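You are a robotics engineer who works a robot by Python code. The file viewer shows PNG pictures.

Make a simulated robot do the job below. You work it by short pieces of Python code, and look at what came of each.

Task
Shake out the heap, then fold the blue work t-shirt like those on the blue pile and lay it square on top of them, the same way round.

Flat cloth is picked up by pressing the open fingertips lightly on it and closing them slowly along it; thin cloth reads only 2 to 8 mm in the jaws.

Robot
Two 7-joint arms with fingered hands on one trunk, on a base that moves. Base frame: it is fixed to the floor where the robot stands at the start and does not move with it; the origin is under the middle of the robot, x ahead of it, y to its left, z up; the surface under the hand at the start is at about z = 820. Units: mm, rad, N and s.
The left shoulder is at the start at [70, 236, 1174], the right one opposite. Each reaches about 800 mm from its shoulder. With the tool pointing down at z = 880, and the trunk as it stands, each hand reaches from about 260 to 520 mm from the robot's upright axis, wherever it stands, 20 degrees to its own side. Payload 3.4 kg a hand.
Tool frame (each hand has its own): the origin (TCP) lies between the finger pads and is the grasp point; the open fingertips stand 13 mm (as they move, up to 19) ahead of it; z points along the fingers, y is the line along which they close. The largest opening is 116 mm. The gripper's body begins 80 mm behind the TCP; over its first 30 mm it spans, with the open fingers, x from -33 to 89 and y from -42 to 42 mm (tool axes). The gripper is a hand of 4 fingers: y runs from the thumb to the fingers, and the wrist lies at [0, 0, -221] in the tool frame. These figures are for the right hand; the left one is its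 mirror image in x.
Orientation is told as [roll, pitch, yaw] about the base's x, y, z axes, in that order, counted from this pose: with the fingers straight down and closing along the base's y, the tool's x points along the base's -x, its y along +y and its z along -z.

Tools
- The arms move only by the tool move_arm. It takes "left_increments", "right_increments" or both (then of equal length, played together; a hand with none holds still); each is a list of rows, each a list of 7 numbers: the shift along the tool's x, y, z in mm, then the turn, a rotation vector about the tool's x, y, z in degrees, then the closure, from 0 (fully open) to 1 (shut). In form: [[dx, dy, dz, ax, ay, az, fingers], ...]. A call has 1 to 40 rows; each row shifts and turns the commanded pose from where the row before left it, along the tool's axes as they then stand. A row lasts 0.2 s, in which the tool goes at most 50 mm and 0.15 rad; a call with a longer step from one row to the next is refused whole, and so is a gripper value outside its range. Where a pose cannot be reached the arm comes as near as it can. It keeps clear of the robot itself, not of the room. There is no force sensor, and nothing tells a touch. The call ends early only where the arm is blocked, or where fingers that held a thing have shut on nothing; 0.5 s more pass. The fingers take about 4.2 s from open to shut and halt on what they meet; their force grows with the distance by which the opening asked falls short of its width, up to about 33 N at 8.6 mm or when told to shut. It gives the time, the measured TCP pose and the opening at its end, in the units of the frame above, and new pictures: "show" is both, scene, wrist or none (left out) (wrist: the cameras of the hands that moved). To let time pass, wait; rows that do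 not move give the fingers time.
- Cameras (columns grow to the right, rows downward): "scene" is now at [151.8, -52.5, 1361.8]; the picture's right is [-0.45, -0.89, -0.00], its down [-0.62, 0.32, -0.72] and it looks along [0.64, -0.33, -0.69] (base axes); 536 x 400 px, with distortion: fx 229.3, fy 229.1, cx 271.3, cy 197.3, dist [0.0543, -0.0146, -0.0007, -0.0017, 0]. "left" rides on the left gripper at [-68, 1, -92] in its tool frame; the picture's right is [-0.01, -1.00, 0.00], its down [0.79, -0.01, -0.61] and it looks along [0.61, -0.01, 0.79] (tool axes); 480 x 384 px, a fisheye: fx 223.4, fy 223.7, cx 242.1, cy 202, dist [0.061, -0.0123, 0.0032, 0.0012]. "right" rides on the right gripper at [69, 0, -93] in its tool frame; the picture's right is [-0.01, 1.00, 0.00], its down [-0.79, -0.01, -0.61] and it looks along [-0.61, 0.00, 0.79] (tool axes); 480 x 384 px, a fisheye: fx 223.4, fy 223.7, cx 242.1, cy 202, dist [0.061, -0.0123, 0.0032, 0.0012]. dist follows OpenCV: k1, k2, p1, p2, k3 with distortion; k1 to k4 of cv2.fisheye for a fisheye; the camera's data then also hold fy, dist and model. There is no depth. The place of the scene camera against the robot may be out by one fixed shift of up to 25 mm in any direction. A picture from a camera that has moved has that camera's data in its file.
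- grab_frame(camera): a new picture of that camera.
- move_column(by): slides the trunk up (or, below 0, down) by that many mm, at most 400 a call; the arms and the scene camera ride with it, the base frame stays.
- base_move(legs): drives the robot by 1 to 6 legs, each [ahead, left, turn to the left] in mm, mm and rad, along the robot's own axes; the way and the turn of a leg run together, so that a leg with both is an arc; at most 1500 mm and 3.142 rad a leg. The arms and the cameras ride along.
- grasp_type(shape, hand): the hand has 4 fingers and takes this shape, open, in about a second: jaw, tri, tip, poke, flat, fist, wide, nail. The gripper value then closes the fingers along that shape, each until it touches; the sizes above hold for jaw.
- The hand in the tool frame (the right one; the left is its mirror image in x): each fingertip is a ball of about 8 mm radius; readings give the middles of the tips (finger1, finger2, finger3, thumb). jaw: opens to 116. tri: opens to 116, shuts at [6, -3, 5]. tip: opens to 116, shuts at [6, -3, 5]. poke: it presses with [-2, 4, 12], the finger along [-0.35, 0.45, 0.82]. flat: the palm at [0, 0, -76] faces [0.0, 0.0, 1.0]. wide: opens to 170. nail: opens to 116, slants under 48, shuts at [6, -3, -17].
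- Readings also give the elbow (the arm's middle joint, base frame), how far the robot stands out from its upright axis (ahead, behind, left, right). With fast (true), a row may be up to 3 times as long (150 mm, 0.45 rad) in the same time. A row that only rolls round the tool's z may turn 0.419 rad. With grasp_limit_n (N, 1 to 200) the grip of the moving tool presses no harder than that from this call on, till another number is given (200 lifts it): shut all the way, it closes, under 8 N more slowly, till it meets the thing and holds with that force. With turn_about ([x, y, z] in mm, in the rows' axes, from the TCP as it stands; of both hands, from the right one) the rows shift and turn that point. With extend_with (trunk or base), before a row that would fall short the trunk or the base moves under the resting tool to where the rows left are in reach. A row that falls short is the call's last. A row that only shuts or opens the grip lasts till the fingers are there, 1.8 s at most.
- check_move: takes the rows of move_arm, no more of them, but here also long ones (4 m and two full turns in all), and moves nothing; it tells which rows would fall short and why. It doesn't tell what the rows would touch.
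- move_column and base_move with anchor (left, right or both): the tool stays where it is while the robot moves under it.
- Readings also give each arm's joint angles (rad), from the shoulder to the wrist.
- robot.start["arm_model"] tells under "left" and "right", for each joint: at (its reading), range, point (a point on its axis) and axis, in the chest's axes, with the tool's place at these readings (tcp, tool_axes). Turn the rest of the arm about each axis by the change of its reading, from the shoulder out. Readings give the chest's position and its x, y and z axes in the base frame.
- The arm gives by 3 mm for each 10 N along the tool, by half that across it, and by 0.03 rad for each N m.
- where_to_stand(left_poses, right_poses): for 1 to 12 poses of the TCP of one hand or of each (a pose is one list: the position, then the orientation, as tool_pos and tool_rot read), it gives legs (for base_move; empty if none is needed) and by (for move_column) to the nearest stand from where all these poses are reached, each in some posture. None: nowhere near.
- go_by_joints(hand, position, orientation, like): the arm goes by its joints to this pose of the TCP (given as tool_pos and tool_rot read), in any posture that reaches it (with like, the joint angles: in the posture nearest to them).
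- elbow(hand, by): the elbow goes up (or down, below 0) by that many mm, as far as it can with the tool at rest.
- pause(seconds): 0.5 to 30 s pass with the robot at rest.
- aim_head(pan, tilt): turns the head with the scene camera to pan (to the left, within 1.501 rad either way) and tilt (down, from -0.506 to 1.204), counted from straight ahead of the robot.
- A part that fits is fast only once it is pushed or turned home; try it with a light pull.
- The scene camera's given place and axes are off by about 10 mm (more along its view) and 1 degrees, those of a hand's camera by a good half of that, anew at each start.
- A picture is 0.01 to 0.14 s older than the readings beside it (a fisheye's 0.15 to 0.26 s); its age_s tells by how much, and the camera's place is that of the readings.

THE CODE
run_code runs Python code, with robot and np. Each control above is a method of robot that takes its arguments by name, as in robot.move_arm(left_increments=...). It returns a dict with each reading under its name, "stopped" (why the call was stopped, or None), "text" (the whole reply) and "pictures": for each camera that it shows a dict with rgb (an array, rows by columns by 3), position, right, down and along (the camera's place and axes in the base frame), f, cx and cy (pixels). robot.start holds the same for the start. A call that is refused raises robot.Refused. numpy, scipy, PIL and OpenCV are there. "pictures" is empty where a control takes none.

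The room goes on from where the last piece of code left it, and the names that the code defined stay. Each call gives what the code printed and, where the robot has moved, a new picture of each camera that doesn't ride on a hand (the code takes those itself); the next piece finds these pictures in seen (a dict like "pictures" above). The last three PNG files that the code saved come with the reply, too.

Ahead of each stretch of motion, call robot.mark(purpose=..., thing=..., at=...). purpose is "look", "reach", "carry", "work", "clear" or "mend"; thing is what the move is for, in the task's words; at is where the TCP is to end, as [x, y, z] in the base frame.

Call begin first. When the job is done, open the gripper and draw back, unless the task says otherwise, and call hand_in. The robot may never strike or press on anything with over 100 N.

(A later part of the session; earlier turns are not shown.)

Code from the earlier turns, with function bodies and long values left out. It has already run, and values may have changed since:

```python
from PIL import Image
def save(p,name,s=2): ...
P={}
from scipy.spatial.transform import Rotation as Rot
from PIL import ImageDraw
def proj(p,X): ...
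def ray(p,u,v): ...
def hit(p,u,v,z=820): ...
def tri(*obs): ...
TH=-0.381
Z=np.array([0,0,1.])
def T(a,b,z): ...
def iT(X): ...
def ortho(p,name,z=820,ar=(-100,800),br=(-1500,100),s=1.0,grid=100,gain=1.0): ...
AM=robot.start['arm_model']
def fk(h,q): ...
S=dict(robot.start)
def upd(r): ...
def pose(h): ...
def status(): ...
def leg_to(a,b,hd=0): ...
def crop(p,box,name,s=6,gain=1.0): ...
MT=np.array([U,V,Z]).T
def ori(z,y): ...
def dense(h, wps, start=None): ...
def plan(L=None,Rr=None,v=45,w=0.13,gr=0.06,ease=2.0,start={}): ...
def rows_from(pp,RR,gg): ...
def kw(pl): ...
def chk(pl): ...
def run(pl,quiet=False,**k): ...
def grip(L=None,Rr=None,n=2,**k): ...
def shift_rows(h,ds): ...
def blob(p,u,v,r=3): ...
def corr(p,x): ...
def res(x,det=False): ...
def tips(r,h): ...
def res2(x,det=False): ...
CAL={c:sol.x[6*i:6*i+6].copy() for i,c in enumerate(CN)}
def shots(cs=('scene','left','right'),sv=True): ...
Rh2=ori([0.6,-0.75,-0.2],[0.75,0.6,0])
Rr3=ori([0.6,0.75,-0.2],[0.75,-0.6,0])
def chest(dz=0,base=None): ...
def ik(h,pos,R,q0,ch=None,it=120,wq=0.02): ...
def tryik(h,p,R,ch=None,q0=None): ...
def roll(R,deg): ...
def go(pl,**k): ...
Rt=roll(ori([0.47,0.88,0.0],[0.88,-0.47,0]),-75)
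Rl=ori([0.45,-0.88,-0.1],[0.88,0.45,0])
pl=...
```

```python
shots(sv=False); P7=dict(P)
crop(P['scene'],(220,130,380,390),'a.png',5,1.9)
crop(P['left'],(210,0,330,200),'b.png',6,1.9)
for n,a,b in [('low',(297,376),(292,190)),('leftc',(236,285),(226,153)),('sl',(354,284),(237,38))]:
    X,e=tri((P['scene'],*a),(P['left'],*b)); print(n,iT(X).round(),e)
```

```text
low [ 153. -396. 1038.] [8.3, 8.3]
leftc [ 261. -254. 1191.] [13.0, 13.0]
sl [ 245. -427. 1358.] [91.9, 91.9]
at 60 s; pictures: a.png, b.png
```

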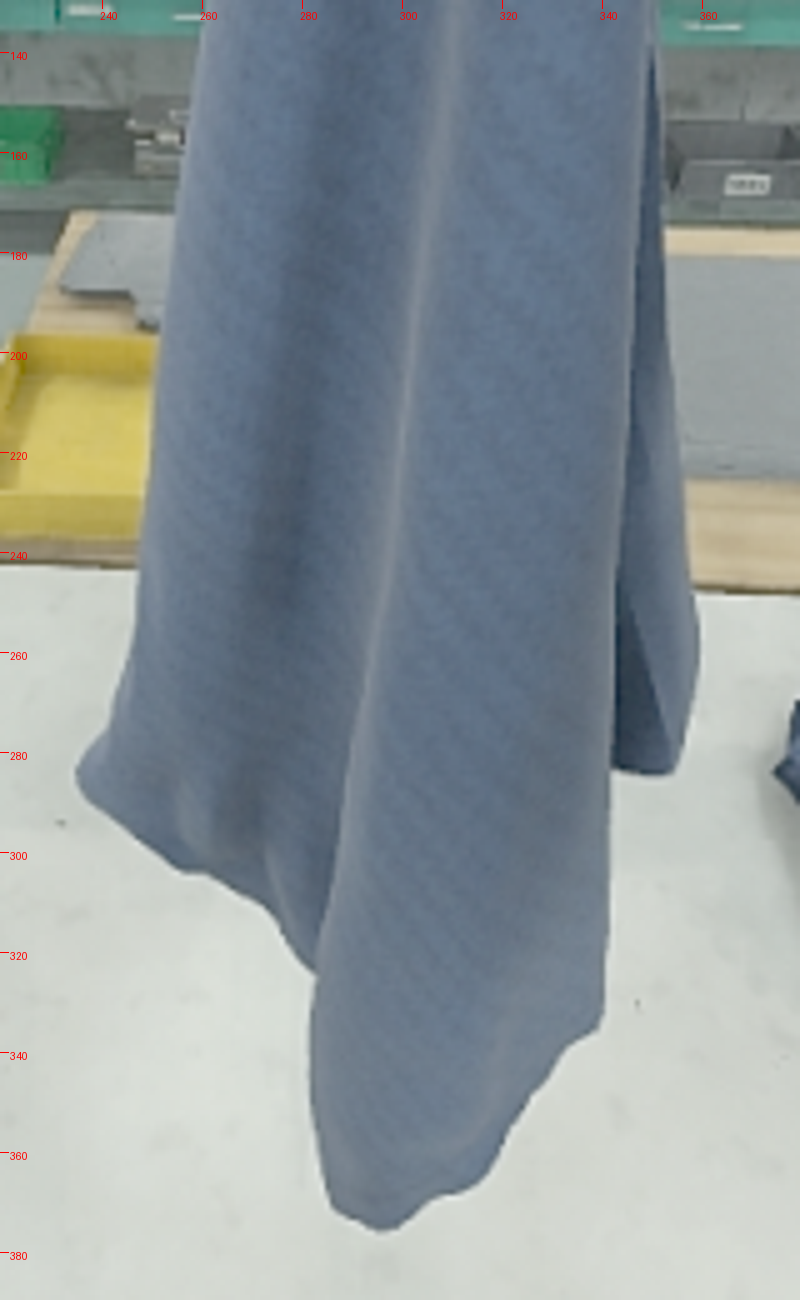

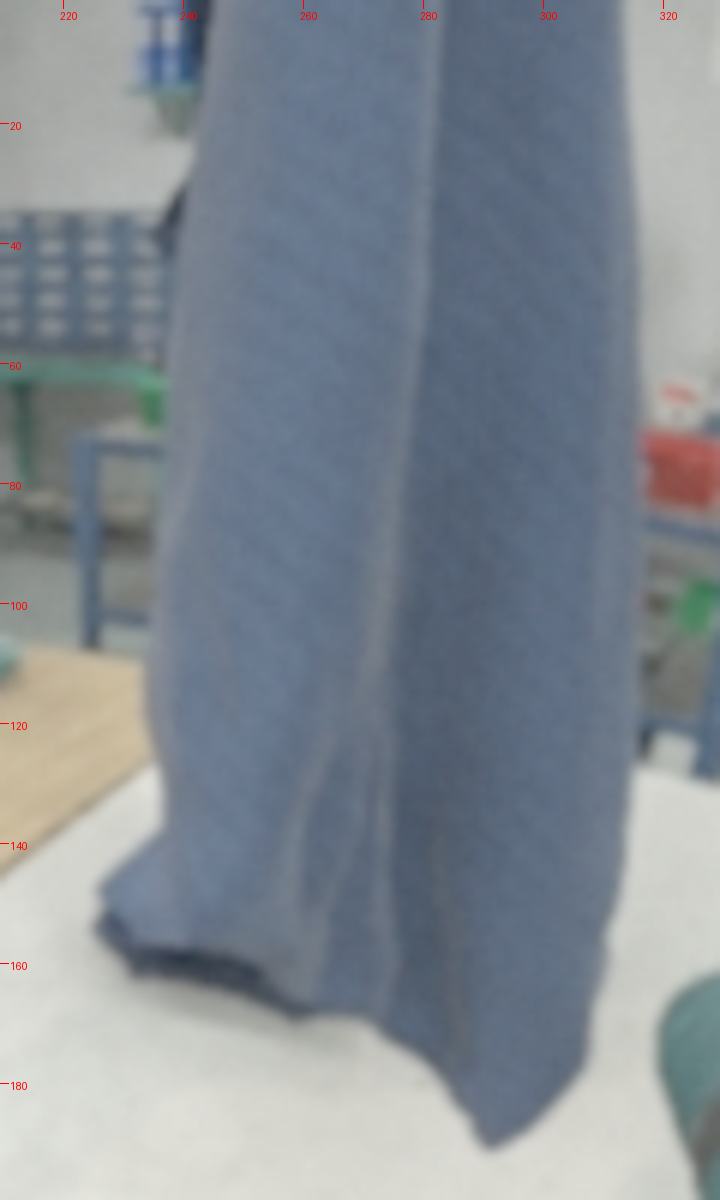

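```python
Rl2=ori([0.25,-0.95,-0.1],[0.95,0.25,0])
tryik('left',(235,-165,1215),Rl2);tryik('left',(258,-280,1205),Rl2)
pl=plan(L=[((232,-160,1225),Rl2,0.15)],v=45)
robot.mark(purpose='reach',thing='hem corner of the t-shirt',at=T(258,-280,1205).tolist())
go(pl); shots(('scene','left'))
```

```text
left (235, -165, 1215) q [ 0.14  0.45  0.13  1.62 -1.28  1.44 -2.88] err 0 0.0 el [-119.    7. 1189.]
left (258, -280, 1205) q [ 0.23  0.37 -0.17  1.64 -1.38  1.16 -2.84] err 0 0.0 el [ -96.  -21. 1184.]
t 62.2 base [-255. -353.] head 0.002 chest z 1428.5 stopped None
left [ 232.2 -160.7 1224.9] z [ 0.25 -0.96 -0.1 ] y [ 0.97  0.25 -0.  ] w 97.2 q [ 0.11  0.71 -0.04  1.66 -1.01  1.25 -2.95] el [-130.   60. 1224.]
right [ 249.5 -399.9 1790.2] z [0.48 0.88 0.  ] y [ 0.23 -0.13  0.97] w 0.0 q [ 2.68  0.7  -1.98  1.37 -0.12  0.61  2.81] el [ -71. -744. 1627.]
at 62 s; pictures: scene, scene.png, left.png
```

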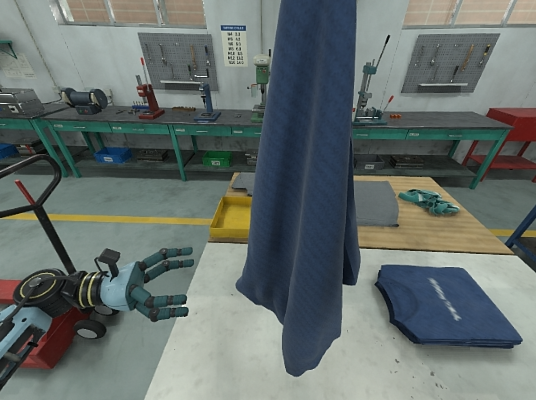

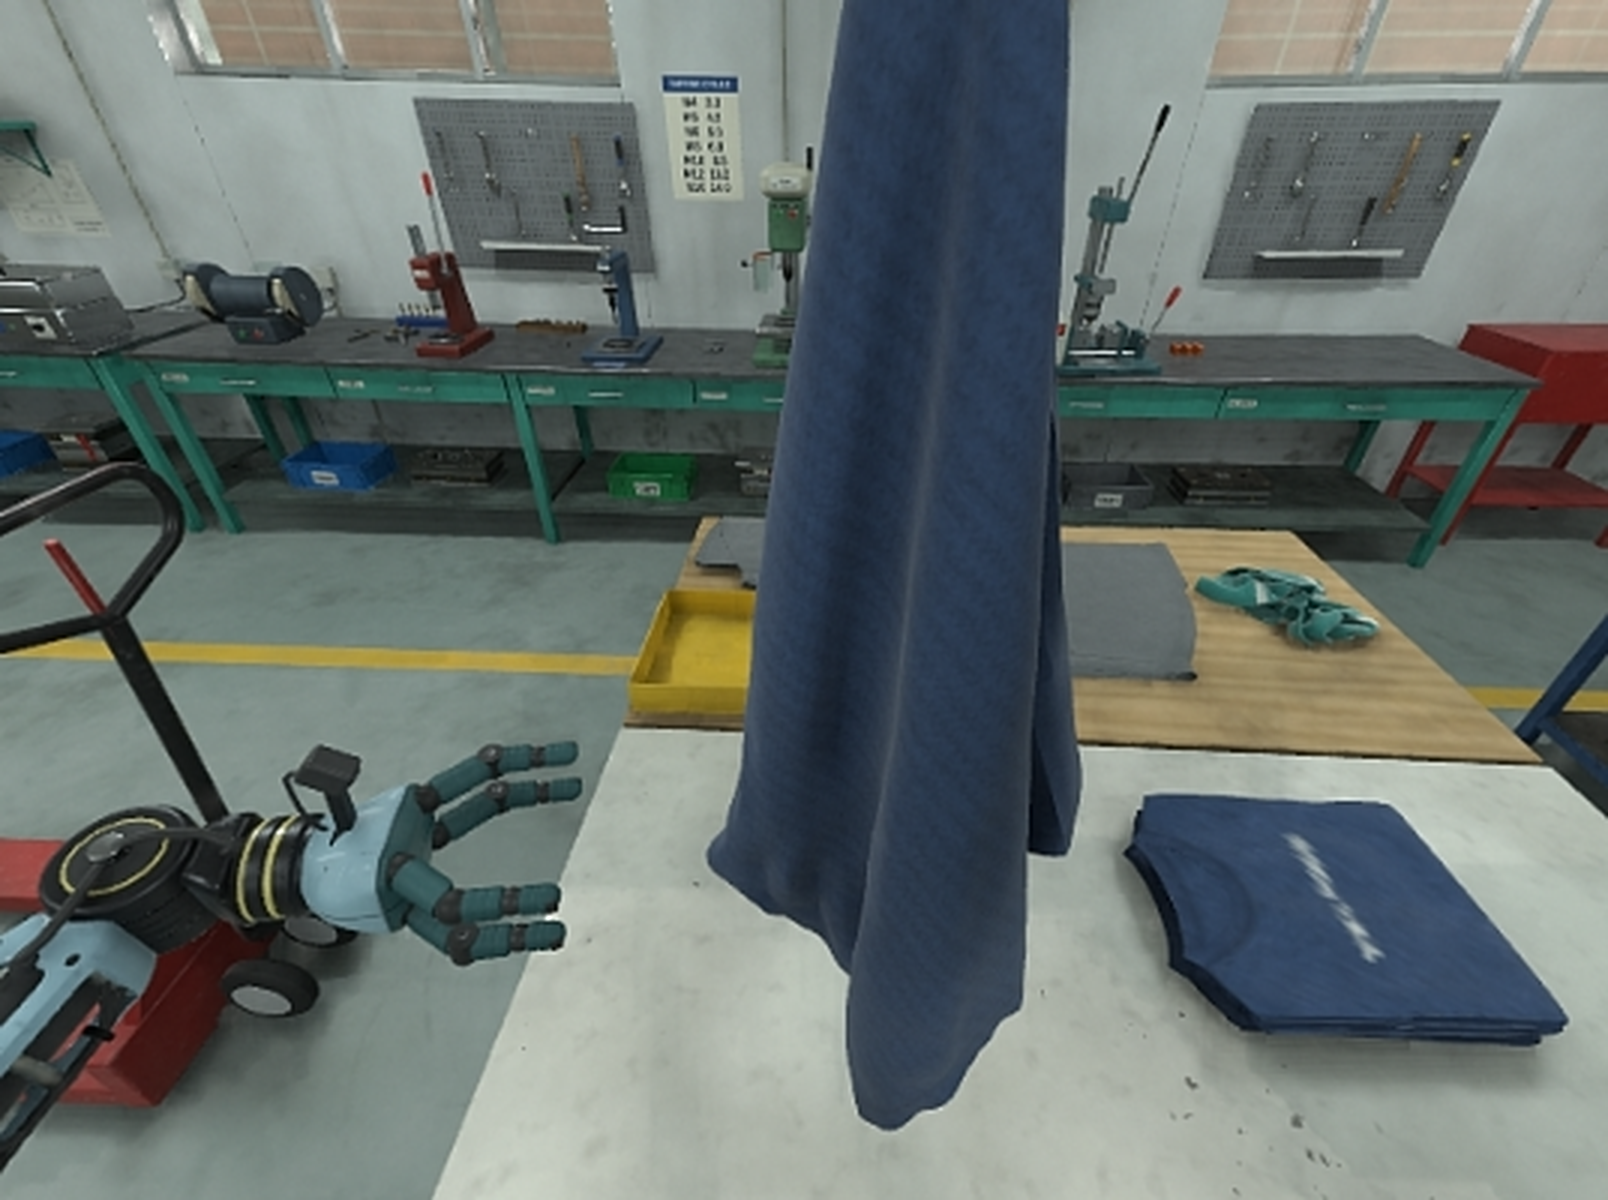

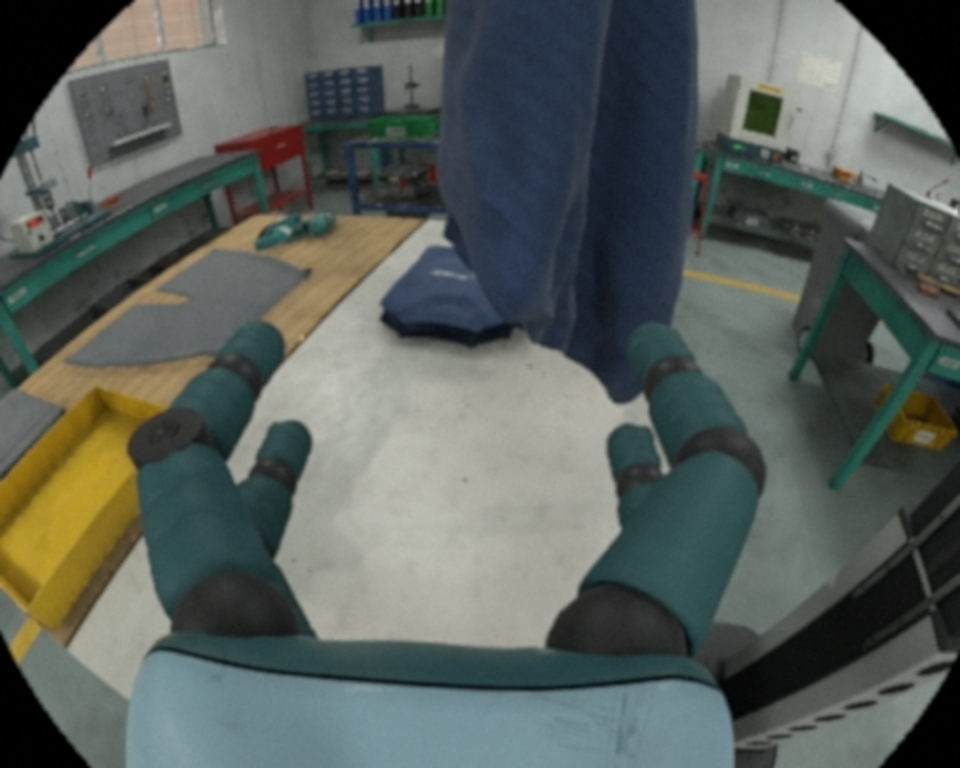

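```python
P8=dict(P)
crop(P['left'],(200,20,360,210),'a.png',7,1.9)
for n,a,b in [('low',(297,376),(312,200)),('c1',(236,285),(255,160)),('c2',(236,285),(270,158)),('c3',(258,304),(266,169))]:
    X,e=tri((P['scene'],*a),(P['left'],*b)); print(n,iT(X).round(),e,proj(P7['left'],X).round())
```

```text
low [ 148. -397. 1041.] [4.5, 4.5] [296. 191.]
c1 [ 240. -259. 1199.] [1.0, 1.0] [242. 155.]
c2 [ 229. -260. 1206.] [5.6, 5.6] [248. 153.]
c3 [ 231. -307. 1155.] [2.8, 2.8] [256. 163.]
at 62 s; pictures: a.png
```

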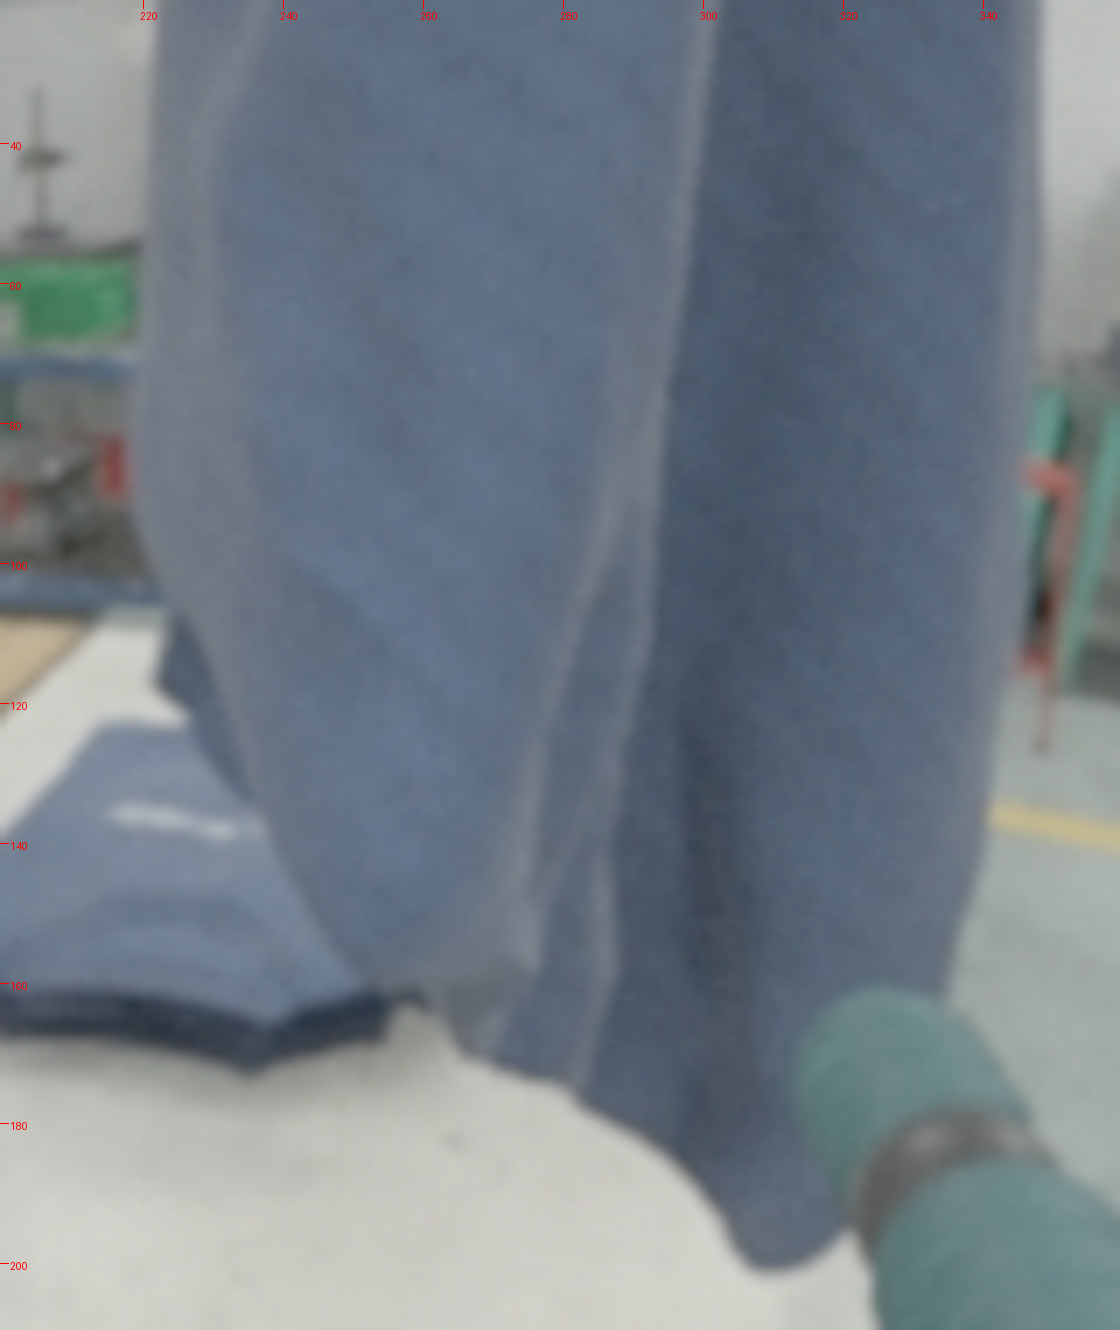

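```python
d=ray(P['left'],222,117)
for t in range(220,520,40):
    X=P['left']['position']+d*t; print(iT(X).round(),proj(P['scene'],X).round(),proj(P7['left'],X).round())
print()
d=ray(P['scene'],354,284)
for t in range(450,800,50):
    X=P['scene']['position']+d*t; print(iT(X).round(),proj(P['left'],X).round(),proj(P7['left'],X).round())
def enh(p,box,name,s=6,lo=20,hi=130):
    a=p['rgb'][box[1]:box[3],box[0]:box[2]].astype(float); g=a.mean(2)
    g=np.clip((g-lo)/(hi-lo),0,1)*255
    im=Image.fromarray(g.astype(np.uint8)).convert('RGB'); im=im.resize((im.width*s,im.height*s),Image.BICUBIC)
    d=ImageDraw.Draw(im)
    for u in range((box[0]//20+1)*20,box[2],20): d.line([((u-box[0]+.5)*s,0),((u-box[0]+.5)*s,8)],fill='red'); d.text(((u-box[0])*s,10),str(u),fill='red')
    for v in range((box[1]//20+1)*20,box[3],20): d.line([(0,(v-box[1]+.5)*s),(8,(v-box[1]+.5)*s)],fill='red'); d.text((10,(v-box[1])*s),str(v),fill='red')
    im.save(name)
def avg(c,n=6):
    ps=[robot.grab_frame(camera=c)['pictures'][c] for _ in range(n)]
    q=corr(ps[-1],CAL[c]); q['rgb']=np.mean([p['rgb'] for p in ps],0).astype(np.uint8); return q
sa=avg('scene'); la=avg('left')
enh(sa,(220,0,380,390),'a.png',4,30,100); enh(la,(200,0,360,210),'b.png',6,30,100)
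```

```text
[ 275. -271. 1234.] [243. 261.] [229. 132.]
[ 287. -306. 1220.] [260. 262.] [232. 131.]
[ 300. -341. 1205.] [276. 263.] [235. 130.]
[ 312. -376. 1191.] [290. 263.] [238. 129.]
[ 324. -412. 1176.] [304. 264.] [240. 128.]
[ 337. -447. 1162.] [318. 264.] [242. 127.]
[ 349. -482. 1147.] [330. 265.] [243. 127.]
[ 361. -517. 1133.] [342. 266.] [245. 126.]

[ 198. -479. 1282.] [308.  53.] [299.  89.]
[ 226. -493. 1243.] [290.  72.] [288. 101.]
[ 254. -508. 1204.] [273.  89.] [279. 111.]
[ 282. -523. 1166.] [259. 105.] [270. 120.]
[ 310. -537. 1127.] [247. 118.] [262. 128.]
[ 339. -552. 1088.] [236. 130.] [256. 136.]
[ 367. -566. 1050.] [227. 140.] [250. 142.]
at 62 s; pictures: a.png, b.png
```

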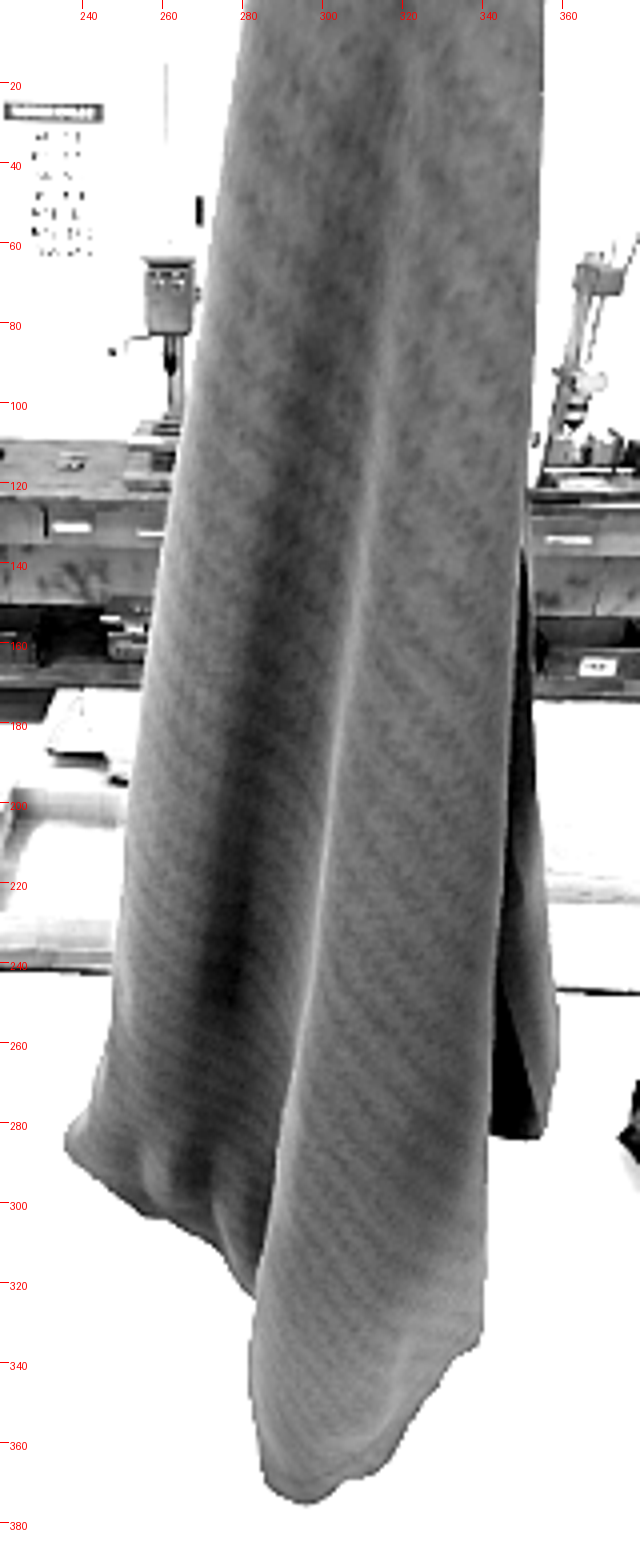

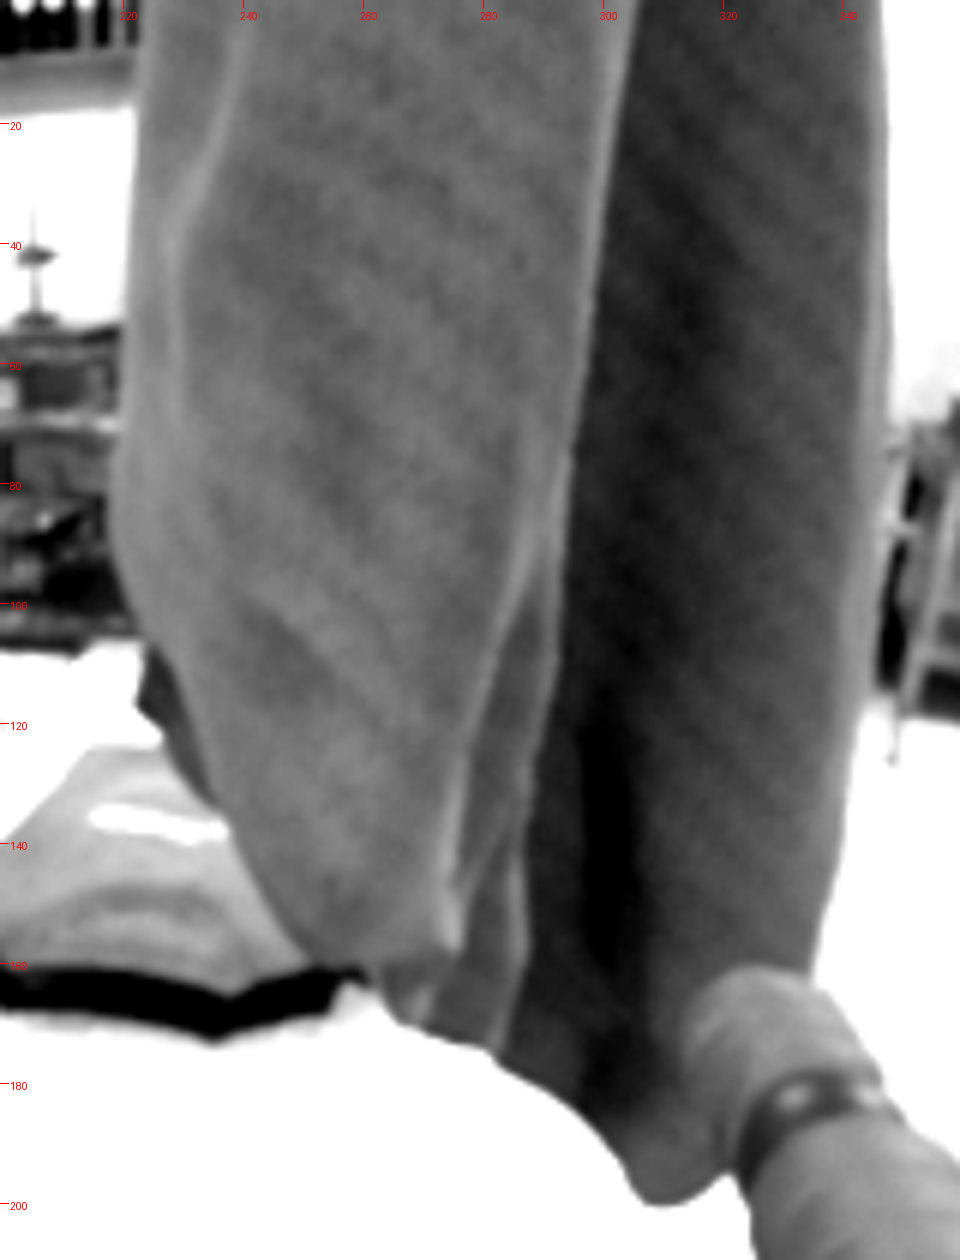

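```python
def yaw(R,deg): return Rot.from_rotvec([0,0,np.radians(deg)]).as_matrix()@R
Rc=pose('right')[1]
Rt2=yaw(Rc,-110)
Rl3=ori([0.65,-0.75,-0.1],[0.75,0.65,0])
tryik('right',(300,-500,1790),Rt2); tryik('left',(70,-260,1240),Rl3)
pl=plan(L=[((170,-160,1230),None),((80,-250,1240),Rl3)],Rr=[((285,-450,1790),yaw(Rc,-55)),((300,-500,1790),Rt2)],v=30,w=0.13,ease=3)
robot.mark(purpose='work',thing='turn the hanging t-shirt to bring its hem corner to the left hand',at=T(300,-500,1790).tolist())
go(pl); shots()
```

```text
right (300, -500, 1790) q [ 1.91 -0.38  0.08  0.88  1.82  1.64  2.98] err 106 0.81 el [  50. -487. 1541.]
left (70, -260, 1240) q [-0.98  0.42  0.09  2.49 -1.58  0.55 -2.83] err 84 0.17 el [-372.   -0. 1267.]
NOT RUN 18 left hand would fall short: row 16, 17, 18 (row 16: joint 4 at its end (1 is at the shoulder); short by 10.0 mm and 0.035 rad; the last pose is in reach with the trunk moved by -400.0 mm; with extend_with the robot looks for a place from which the rows are in reach)
right hand would fall short: row 4, 5, 6, 7, 8, 9, 10, 11, 12, 13, 14, 15, 16, 17 (row 4: joint 1, 7 at its end (1 is at the shoulder); short by 3.0 mm and 0.07 rad; another posture of the arm reaches the last pose; with extend_with the robot looks for a place from which the rows are in reach)
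left fingertips at the last pose, as now bent (base frame): [[506.0, -193.0, 1258.0], [504.0, -190.0, 1220.0], [396.0, -229.0, 1220.0], [3
Traceback (most recent call last):
  File "code29", line 9, in <module>
    go(pl); shots()
    ~~^^^^
  File "code24", line 6, in go
    print('NOT RUN',n,r['text'][:700]); raise RuntimeError('reach')
                                        ^^^^^^^^^^^^^^^^^^^^^^^^^^^
RuntimeError: reach
at 62 s; pictures: scene
```

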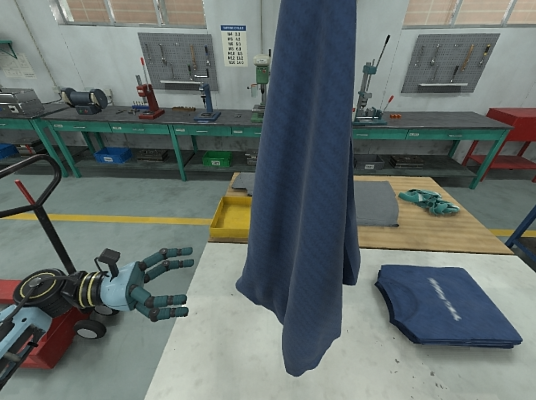

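```python
def ok(pl,show=True):
    r=robot.check_move(**kw({h:x[:40] for h,x in pl.items()})); t=r['text']; good='every row is in reach' in t
    if show: print(len(next(iter(pl.values()))),'OK' if good else [l[:200] for l in t.split('\n') if 'short' in l])
    return good
def track(h,pl,ch=None,q0=None,start=None):
    p,R=pose(h) if start is None else start; q=np.array(S[h+'_joint angles'] if q0 is None else q0); out=[]
    for r in pl[h]:
        p=p+R@np.array(r[:3]); R=R@Rot.from_rotvec(np.radians(r[3:6])).as_matrix()
        q,e,er,el=ik(h,p,R,q,ch,it=14); out.append((q,e,er))
    print(h,'end q',q.round(2),'max err',round(max(o[1] for o in out)),round(max(o[2] for o in out),2),'el',el.round()); return q
Rl3=ori([0.45,-0.88,-0.15],[0.88,0.45,0])
for rl in(-60,-90,-105):
  for yw in(-90,-110):
    pl=plan(L=[((160,-170,1215),None),((70,-260,1190),Rl3)],Rr=[((285,-450,1790),roll(yaw(Rc,yw/2),rl*.6)),((300,-500,1790),roll(yaw(Rc,yw),rl))],v=30,w=0.14,ease=3)
    print(rl,yw); ok(pl); track('right',pl)
track('left',pl)
```

```text
-60 -90
17 ['right hand would fall short: row 6, 7, 8, 9, 10, 11, 12, 13, 14, 15 (row 6: joint 1, 7 at its end (1 is at the shoulder); short by 7.0 mm and 0.14 rad; another posture of the arm reaches the last pose']
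right end q [ 2.59  0.27 -1.75  1.27 -2.22  1.59  2.98] max err 435 1.24 el [ -34. -631. 1658.]
-60 -110
19 ['right hand would fall short: row 5, 6, 7, 8, 9, 10, 11, 12, 13, 14, 15, 16, 17 (row 5: joint 1, 7 at its end (1 is at the shoulder); short by 5.0 mm and 0.105 rad; another posture of the arm reaches t']
right end q [ 2.75 -0.21 -2.43  0.81 -1.67  1.55  2.98] max err 466 1.4 el [ -61. -511. 1665.]
-90 -90
19 ['right hand would fall short: row 7, 8, 9, 10, 11 (row 7: joint 1, 7 at its end (1 is at the shoulder); short by 2.0 mm and 0.052 rad; another posture of the arm reaches the last pose; with extend_with']
right end q [ 2.4   0.27 -1.47  1.27 -2.47  1.71  2.92] max err 313 0.68 el [  -0. -633. 1631.]
-90 -110
21 ['right hand would fall short: row 6, 7, 8, 9, 10, 11, 12 (row 6: joint 1, 7 at its end (1 is at the shoulder); short by 2.0 mm and 0.07 rad; another posture of the arm reaches the last pose; with exten']
right end q [ 2.48 -0.05 -1.74  0.82 -2.42  1.81  2.95] max err 420 1.02 el [  -9. -544. 1640.]
-105 -90
20 ['right hand would fall short: row 9, 10, 11 (row 9: joint 1, 7 at its end (1 is at the shoulder); short by 5.0 mm and 0.14 rad; another posture of the arm reaches the last pose; with extend_with the ro']
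right end q [ 2.46  0.28 -1.55  1.27 -2.39  1.68  2.69] max err 37 0.27 el [ -10. -633. 1640.]
-105 -110
22 ['right hand would fall short: row 7, 8, 9, 10, 11, 12 (row 7: joint 1, 7 at its end (1 is at the shoulder); short by 2.0 mm and 0.07 rad; another posture of the arm reaches the last pose; with extend_w']
right end q [ 2.52 -0.06 -1.83  0.82 -2.32  1.78  2.71] max err 391 0.91 el [ -15. -543. 1645.]
left end q [-0.72  0.25  0.14  2.42 -1.55  1.04 -2.9 ] max err 0 0.0 el [-333.  -43. 1211.]
at 62 s; pictures: scene
```

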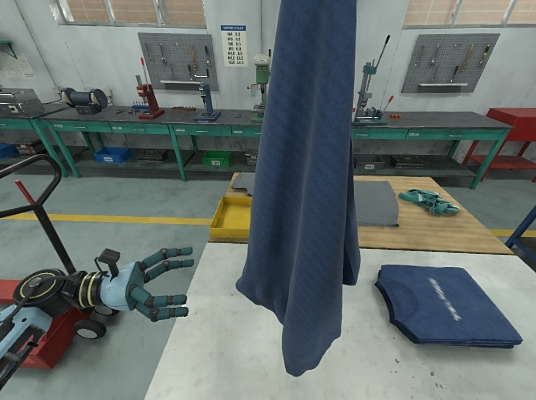

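```python
Rt2=roll(yaw(Rc,-100),-105)
pl=plan(L=[((170,-170,1215),None),((80,-300,1200),Rl3)],Rr=[((270,-460,1785),roll(yaw(Rc,-30),-95)),((290,-570,1770),Rt2)],v=30,w=0.14,ease=3)
track('right',pl)
if ok(pl):
    run(pl); upd(robot.pause(seconds=1.0)); shots()
```

```text
right end q [ 2.46  0.42 -1.62  1.41 -2.44  1.79  2.73] max err 0 0.0 el [ -15. -670. 1632.]
24 OK
t 67.6 base [-255. -353.] head 0.002 chest z 1428.5 stopped None
left [  80.6 -300.2 1200. ] z [ 0.45 -0.88 -0.15] y [0.89 0.46 0.01] w 97.2 q [-0.62  0.62 -0.12  2.44 -1.57  0.61 -2.76] el [-289.   39. 1229.]
right [ 290.  -569.6 1770.9] z [ 0.79 -0.62  0.  ] y [ 0.62  0.79 -0.  ] w 0.0 q [ 2.6   0.39 -1.8   1.4  -2.28  1.72  2.8 ] el [ -40. -668. 1650.]
at 70 s; pictures: scene, scene.png, left.png, right.png
```

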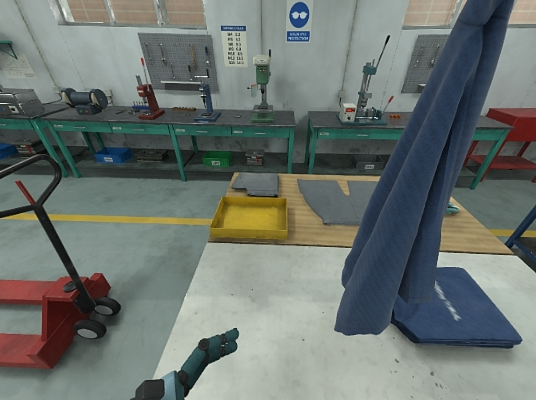

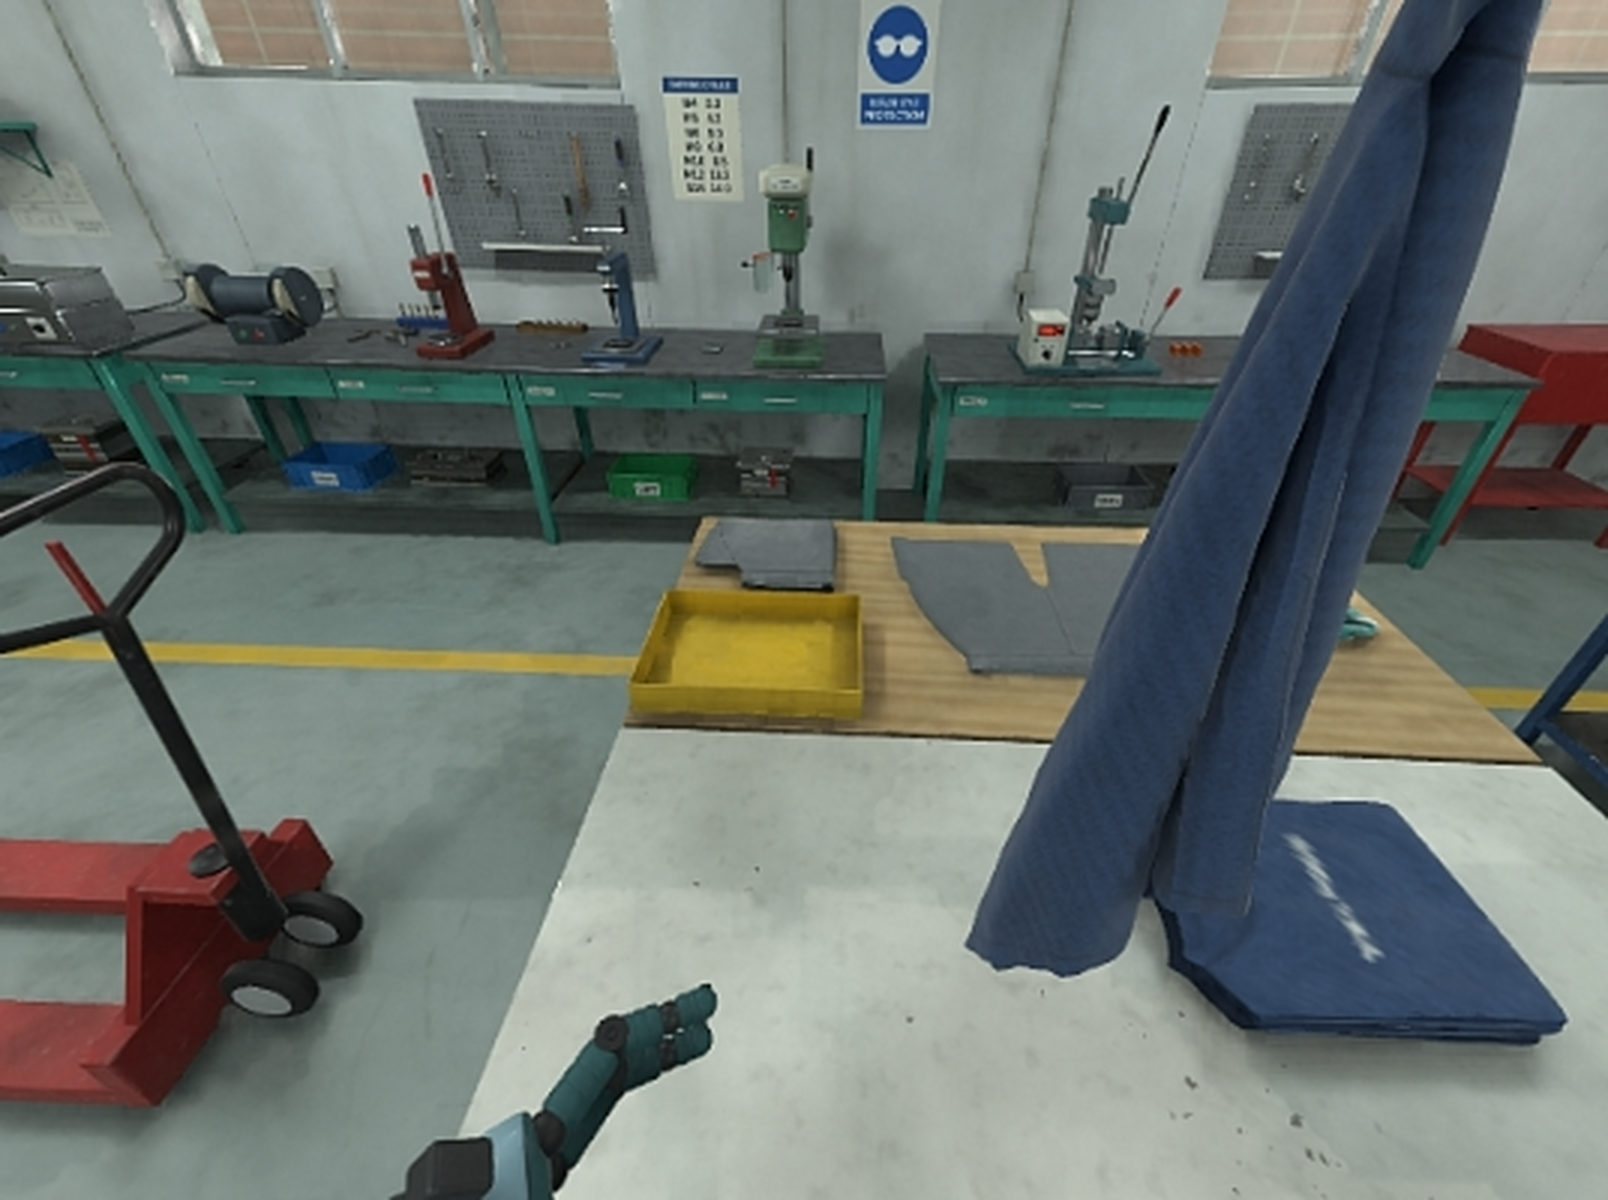

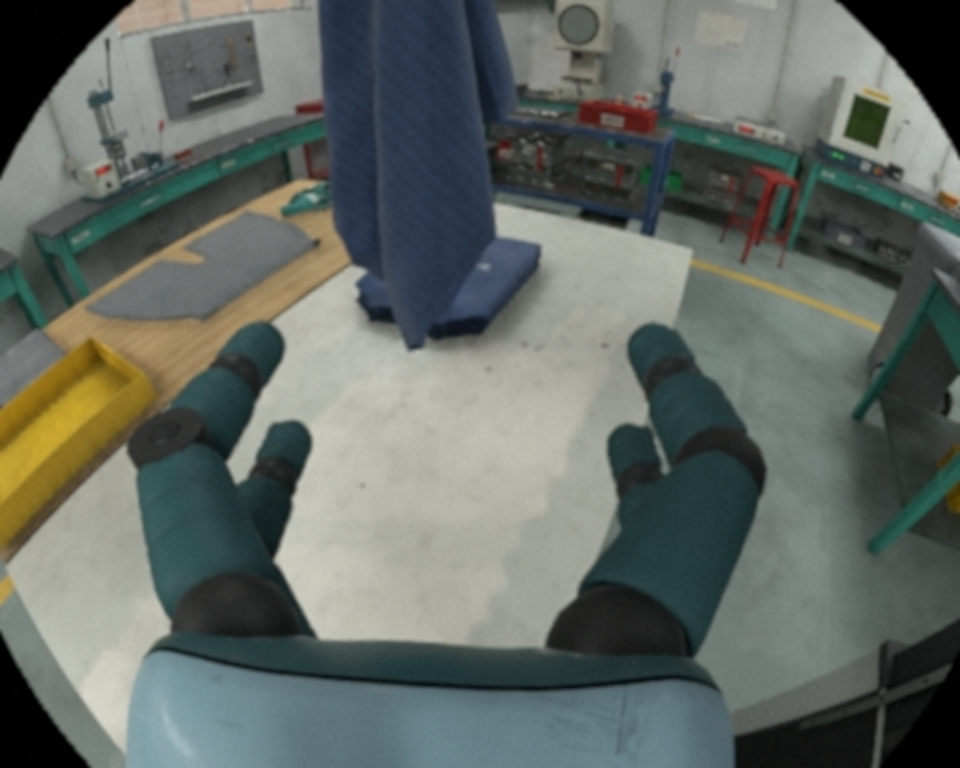

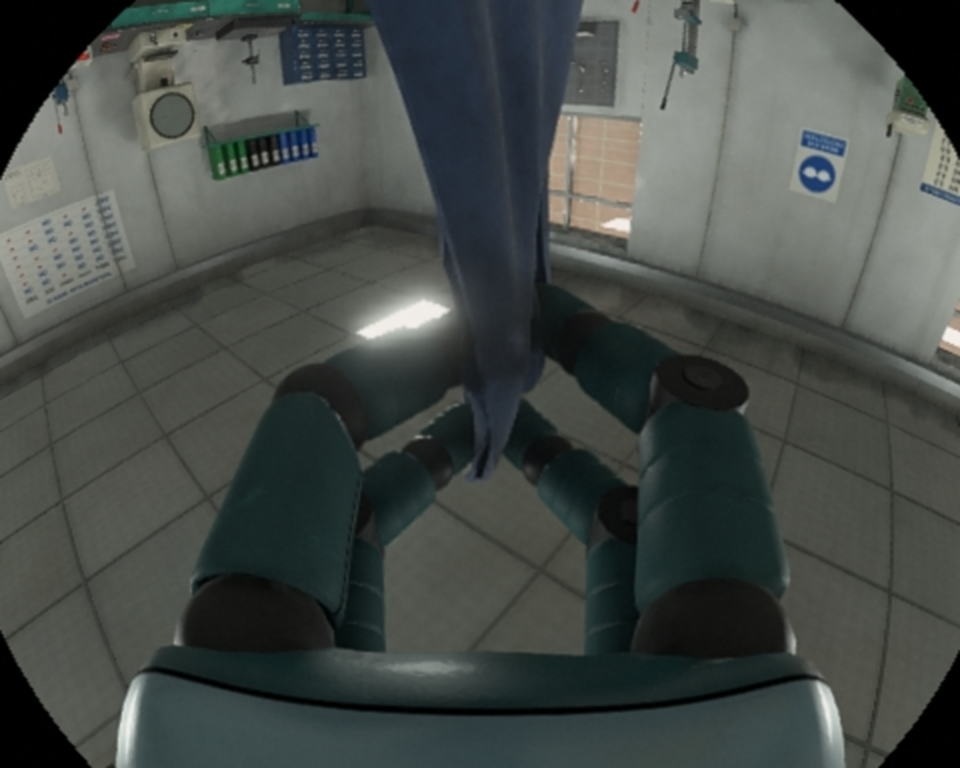

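```python
sa=avg('scene'); la=avg('left'); P9=dict(scene=sa,left=la)
enh(sa,(310,130,470,340),'a.png',6,25,100); enh(la,(150,0,280,190),'b.png',6,25,100); enh(sa,(380,0,530,150),'c.png',6,25,100)
for n,a,b in [('low',(322,315),(207,173)),('B1',(415,304),(250,61)),('B2',(389,301),(243,62))]:
    X,e=tri((sa,*a),(la,*b)); print(n,iT(X).round(),e)
```

```text
low [ 241. -462. 1067.] [17.1, 17.1]
B1 [ 212. -606. 1217.] [2.5, 2.5]
B2 [ 205. -556. 1225.] [1.4, 1.4]
at 71 s; pictures: a.png, b.png, c.png
```

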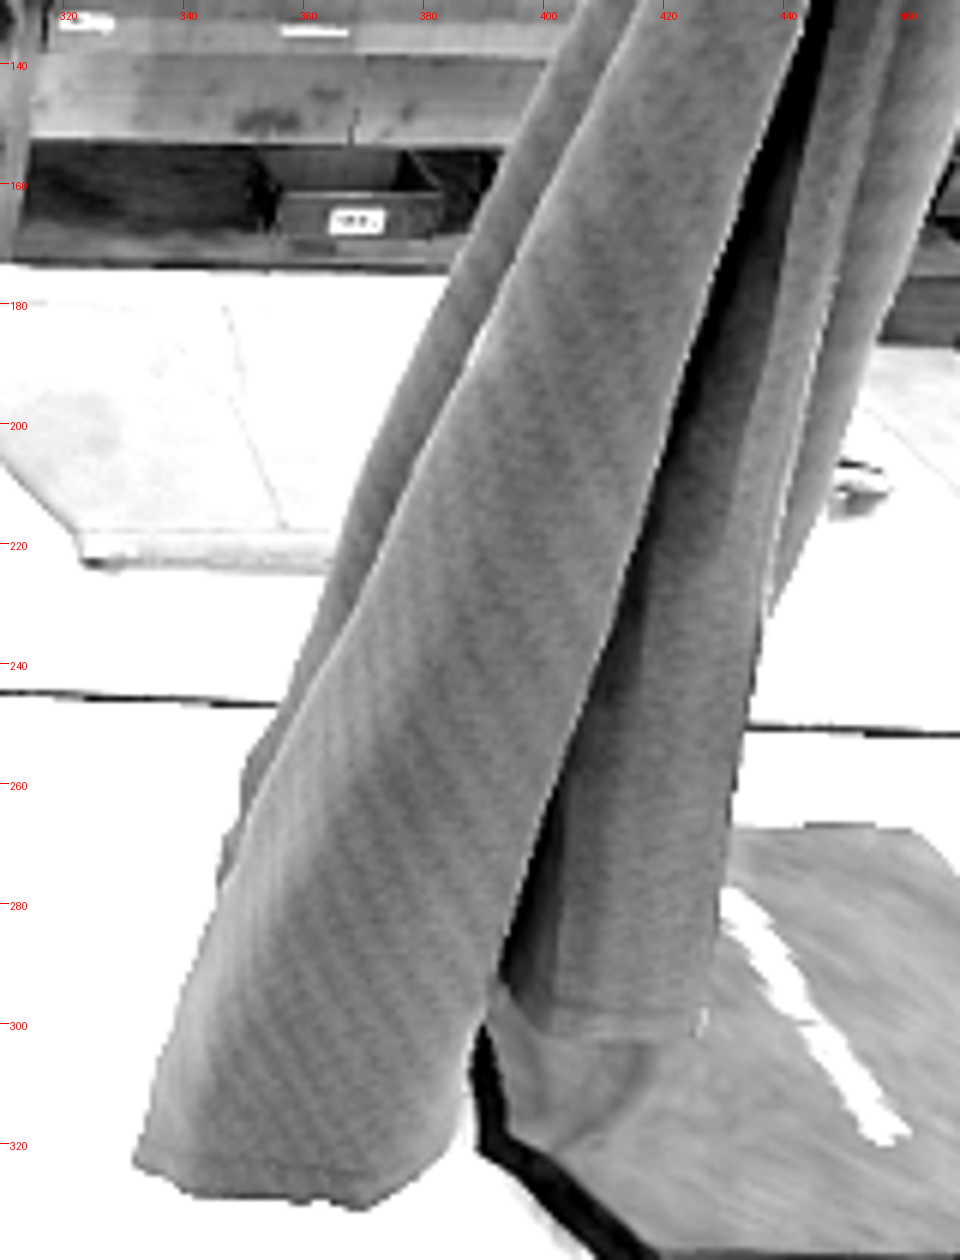

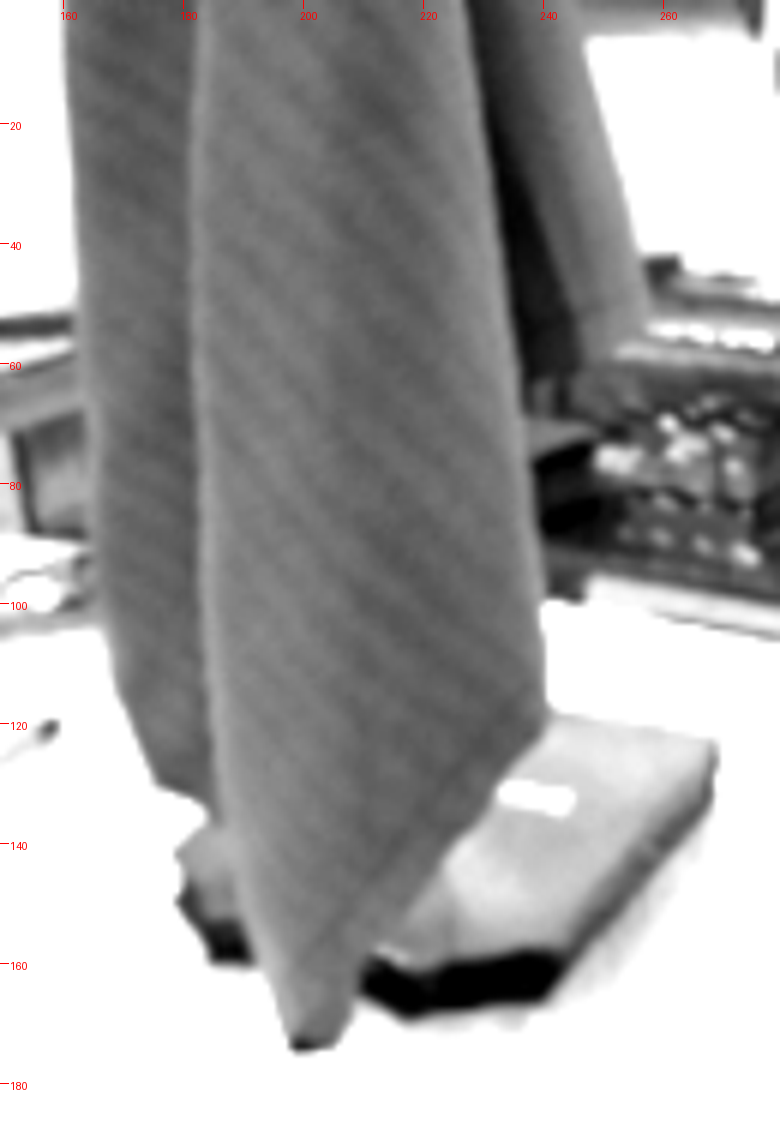

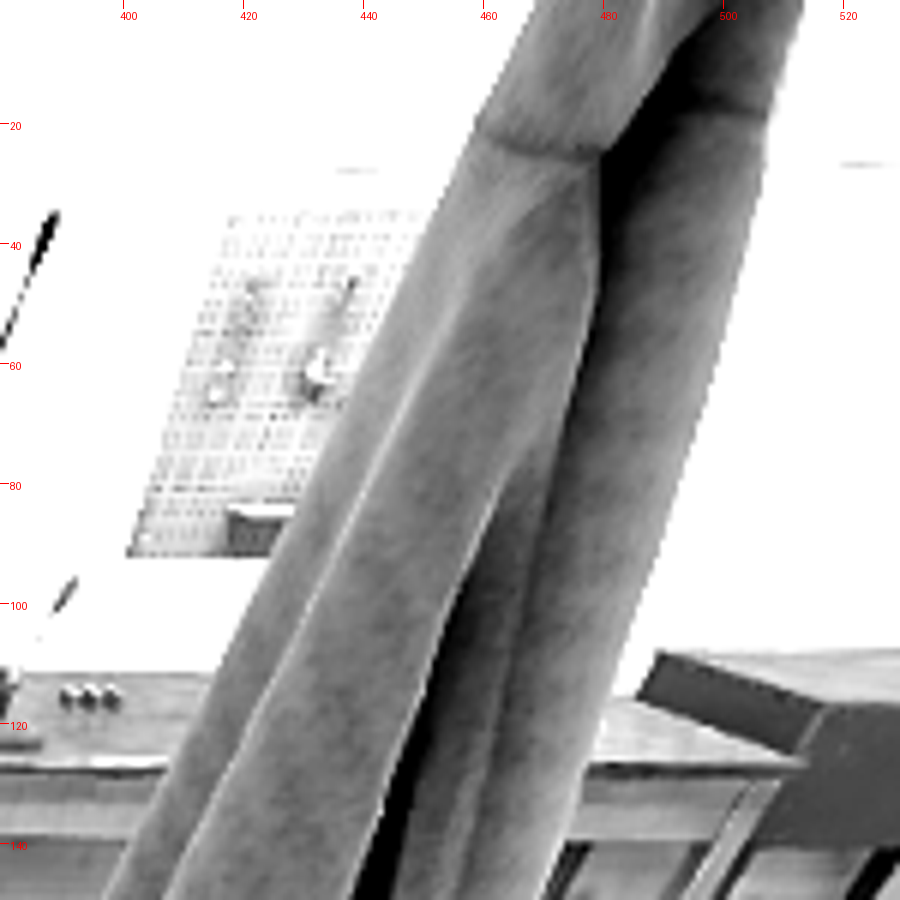

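```python
def pitch(R,deg):
    z=R[:,2]; ax=np.cross(z,Z); ax/=np.linalg.norm(ax); return Rot.from_rotvec(ax*np.radians(deg)).as_matrix()@R
Rc=pose('right')[1]
Rt3=pitch(yaw(Rc,-5),20)
Rl4=ori([0.55,-0.35,0.76],[1,0.1,0])
print((MT.T@Rl4).T.round(2))
pl=plan(L=[((90,-390,1215),ori([0.5,-0.7,0.35],[0.85,0.45,0]),0.3),((135,-480,1275),Rl4,0.4)],Rr=[((280,-530,1840),None),((270,-480,1890),Rt3)],v=25,w=0.12,ease=3)
track('right',pl); track('left',pl); ok(pl)
shots(('scene','left'))
```

```text
[[ 0.09 -0.88 -0.47]
 [ 0.83  0.32 -0.45]
 [ 0.55 -0.35  0.76]]
right end q [ 2.62 -0.04 -1.85  0.86 -2.51  1.57  2.66] max err 0 0.0 el [ -38. -549. 1661.]
left end q [-0.59 -0.38 -0.3   1.58 -1.02  1.16 -2.98] max err 120 0.7 el [-298. -225. 1204.]
14 ['left hand would fall short: row 3, 4, 5, 6, 7, 8, 9, 10, 11, 12, 13, 14 (row 3: joint 7 at its end (1 is at the shoulder); short by 5.0 mm and 0.035 rad; another posture of the arm reaches the last po']
at 71 s; pictures: scene, scene.png, left.png
```

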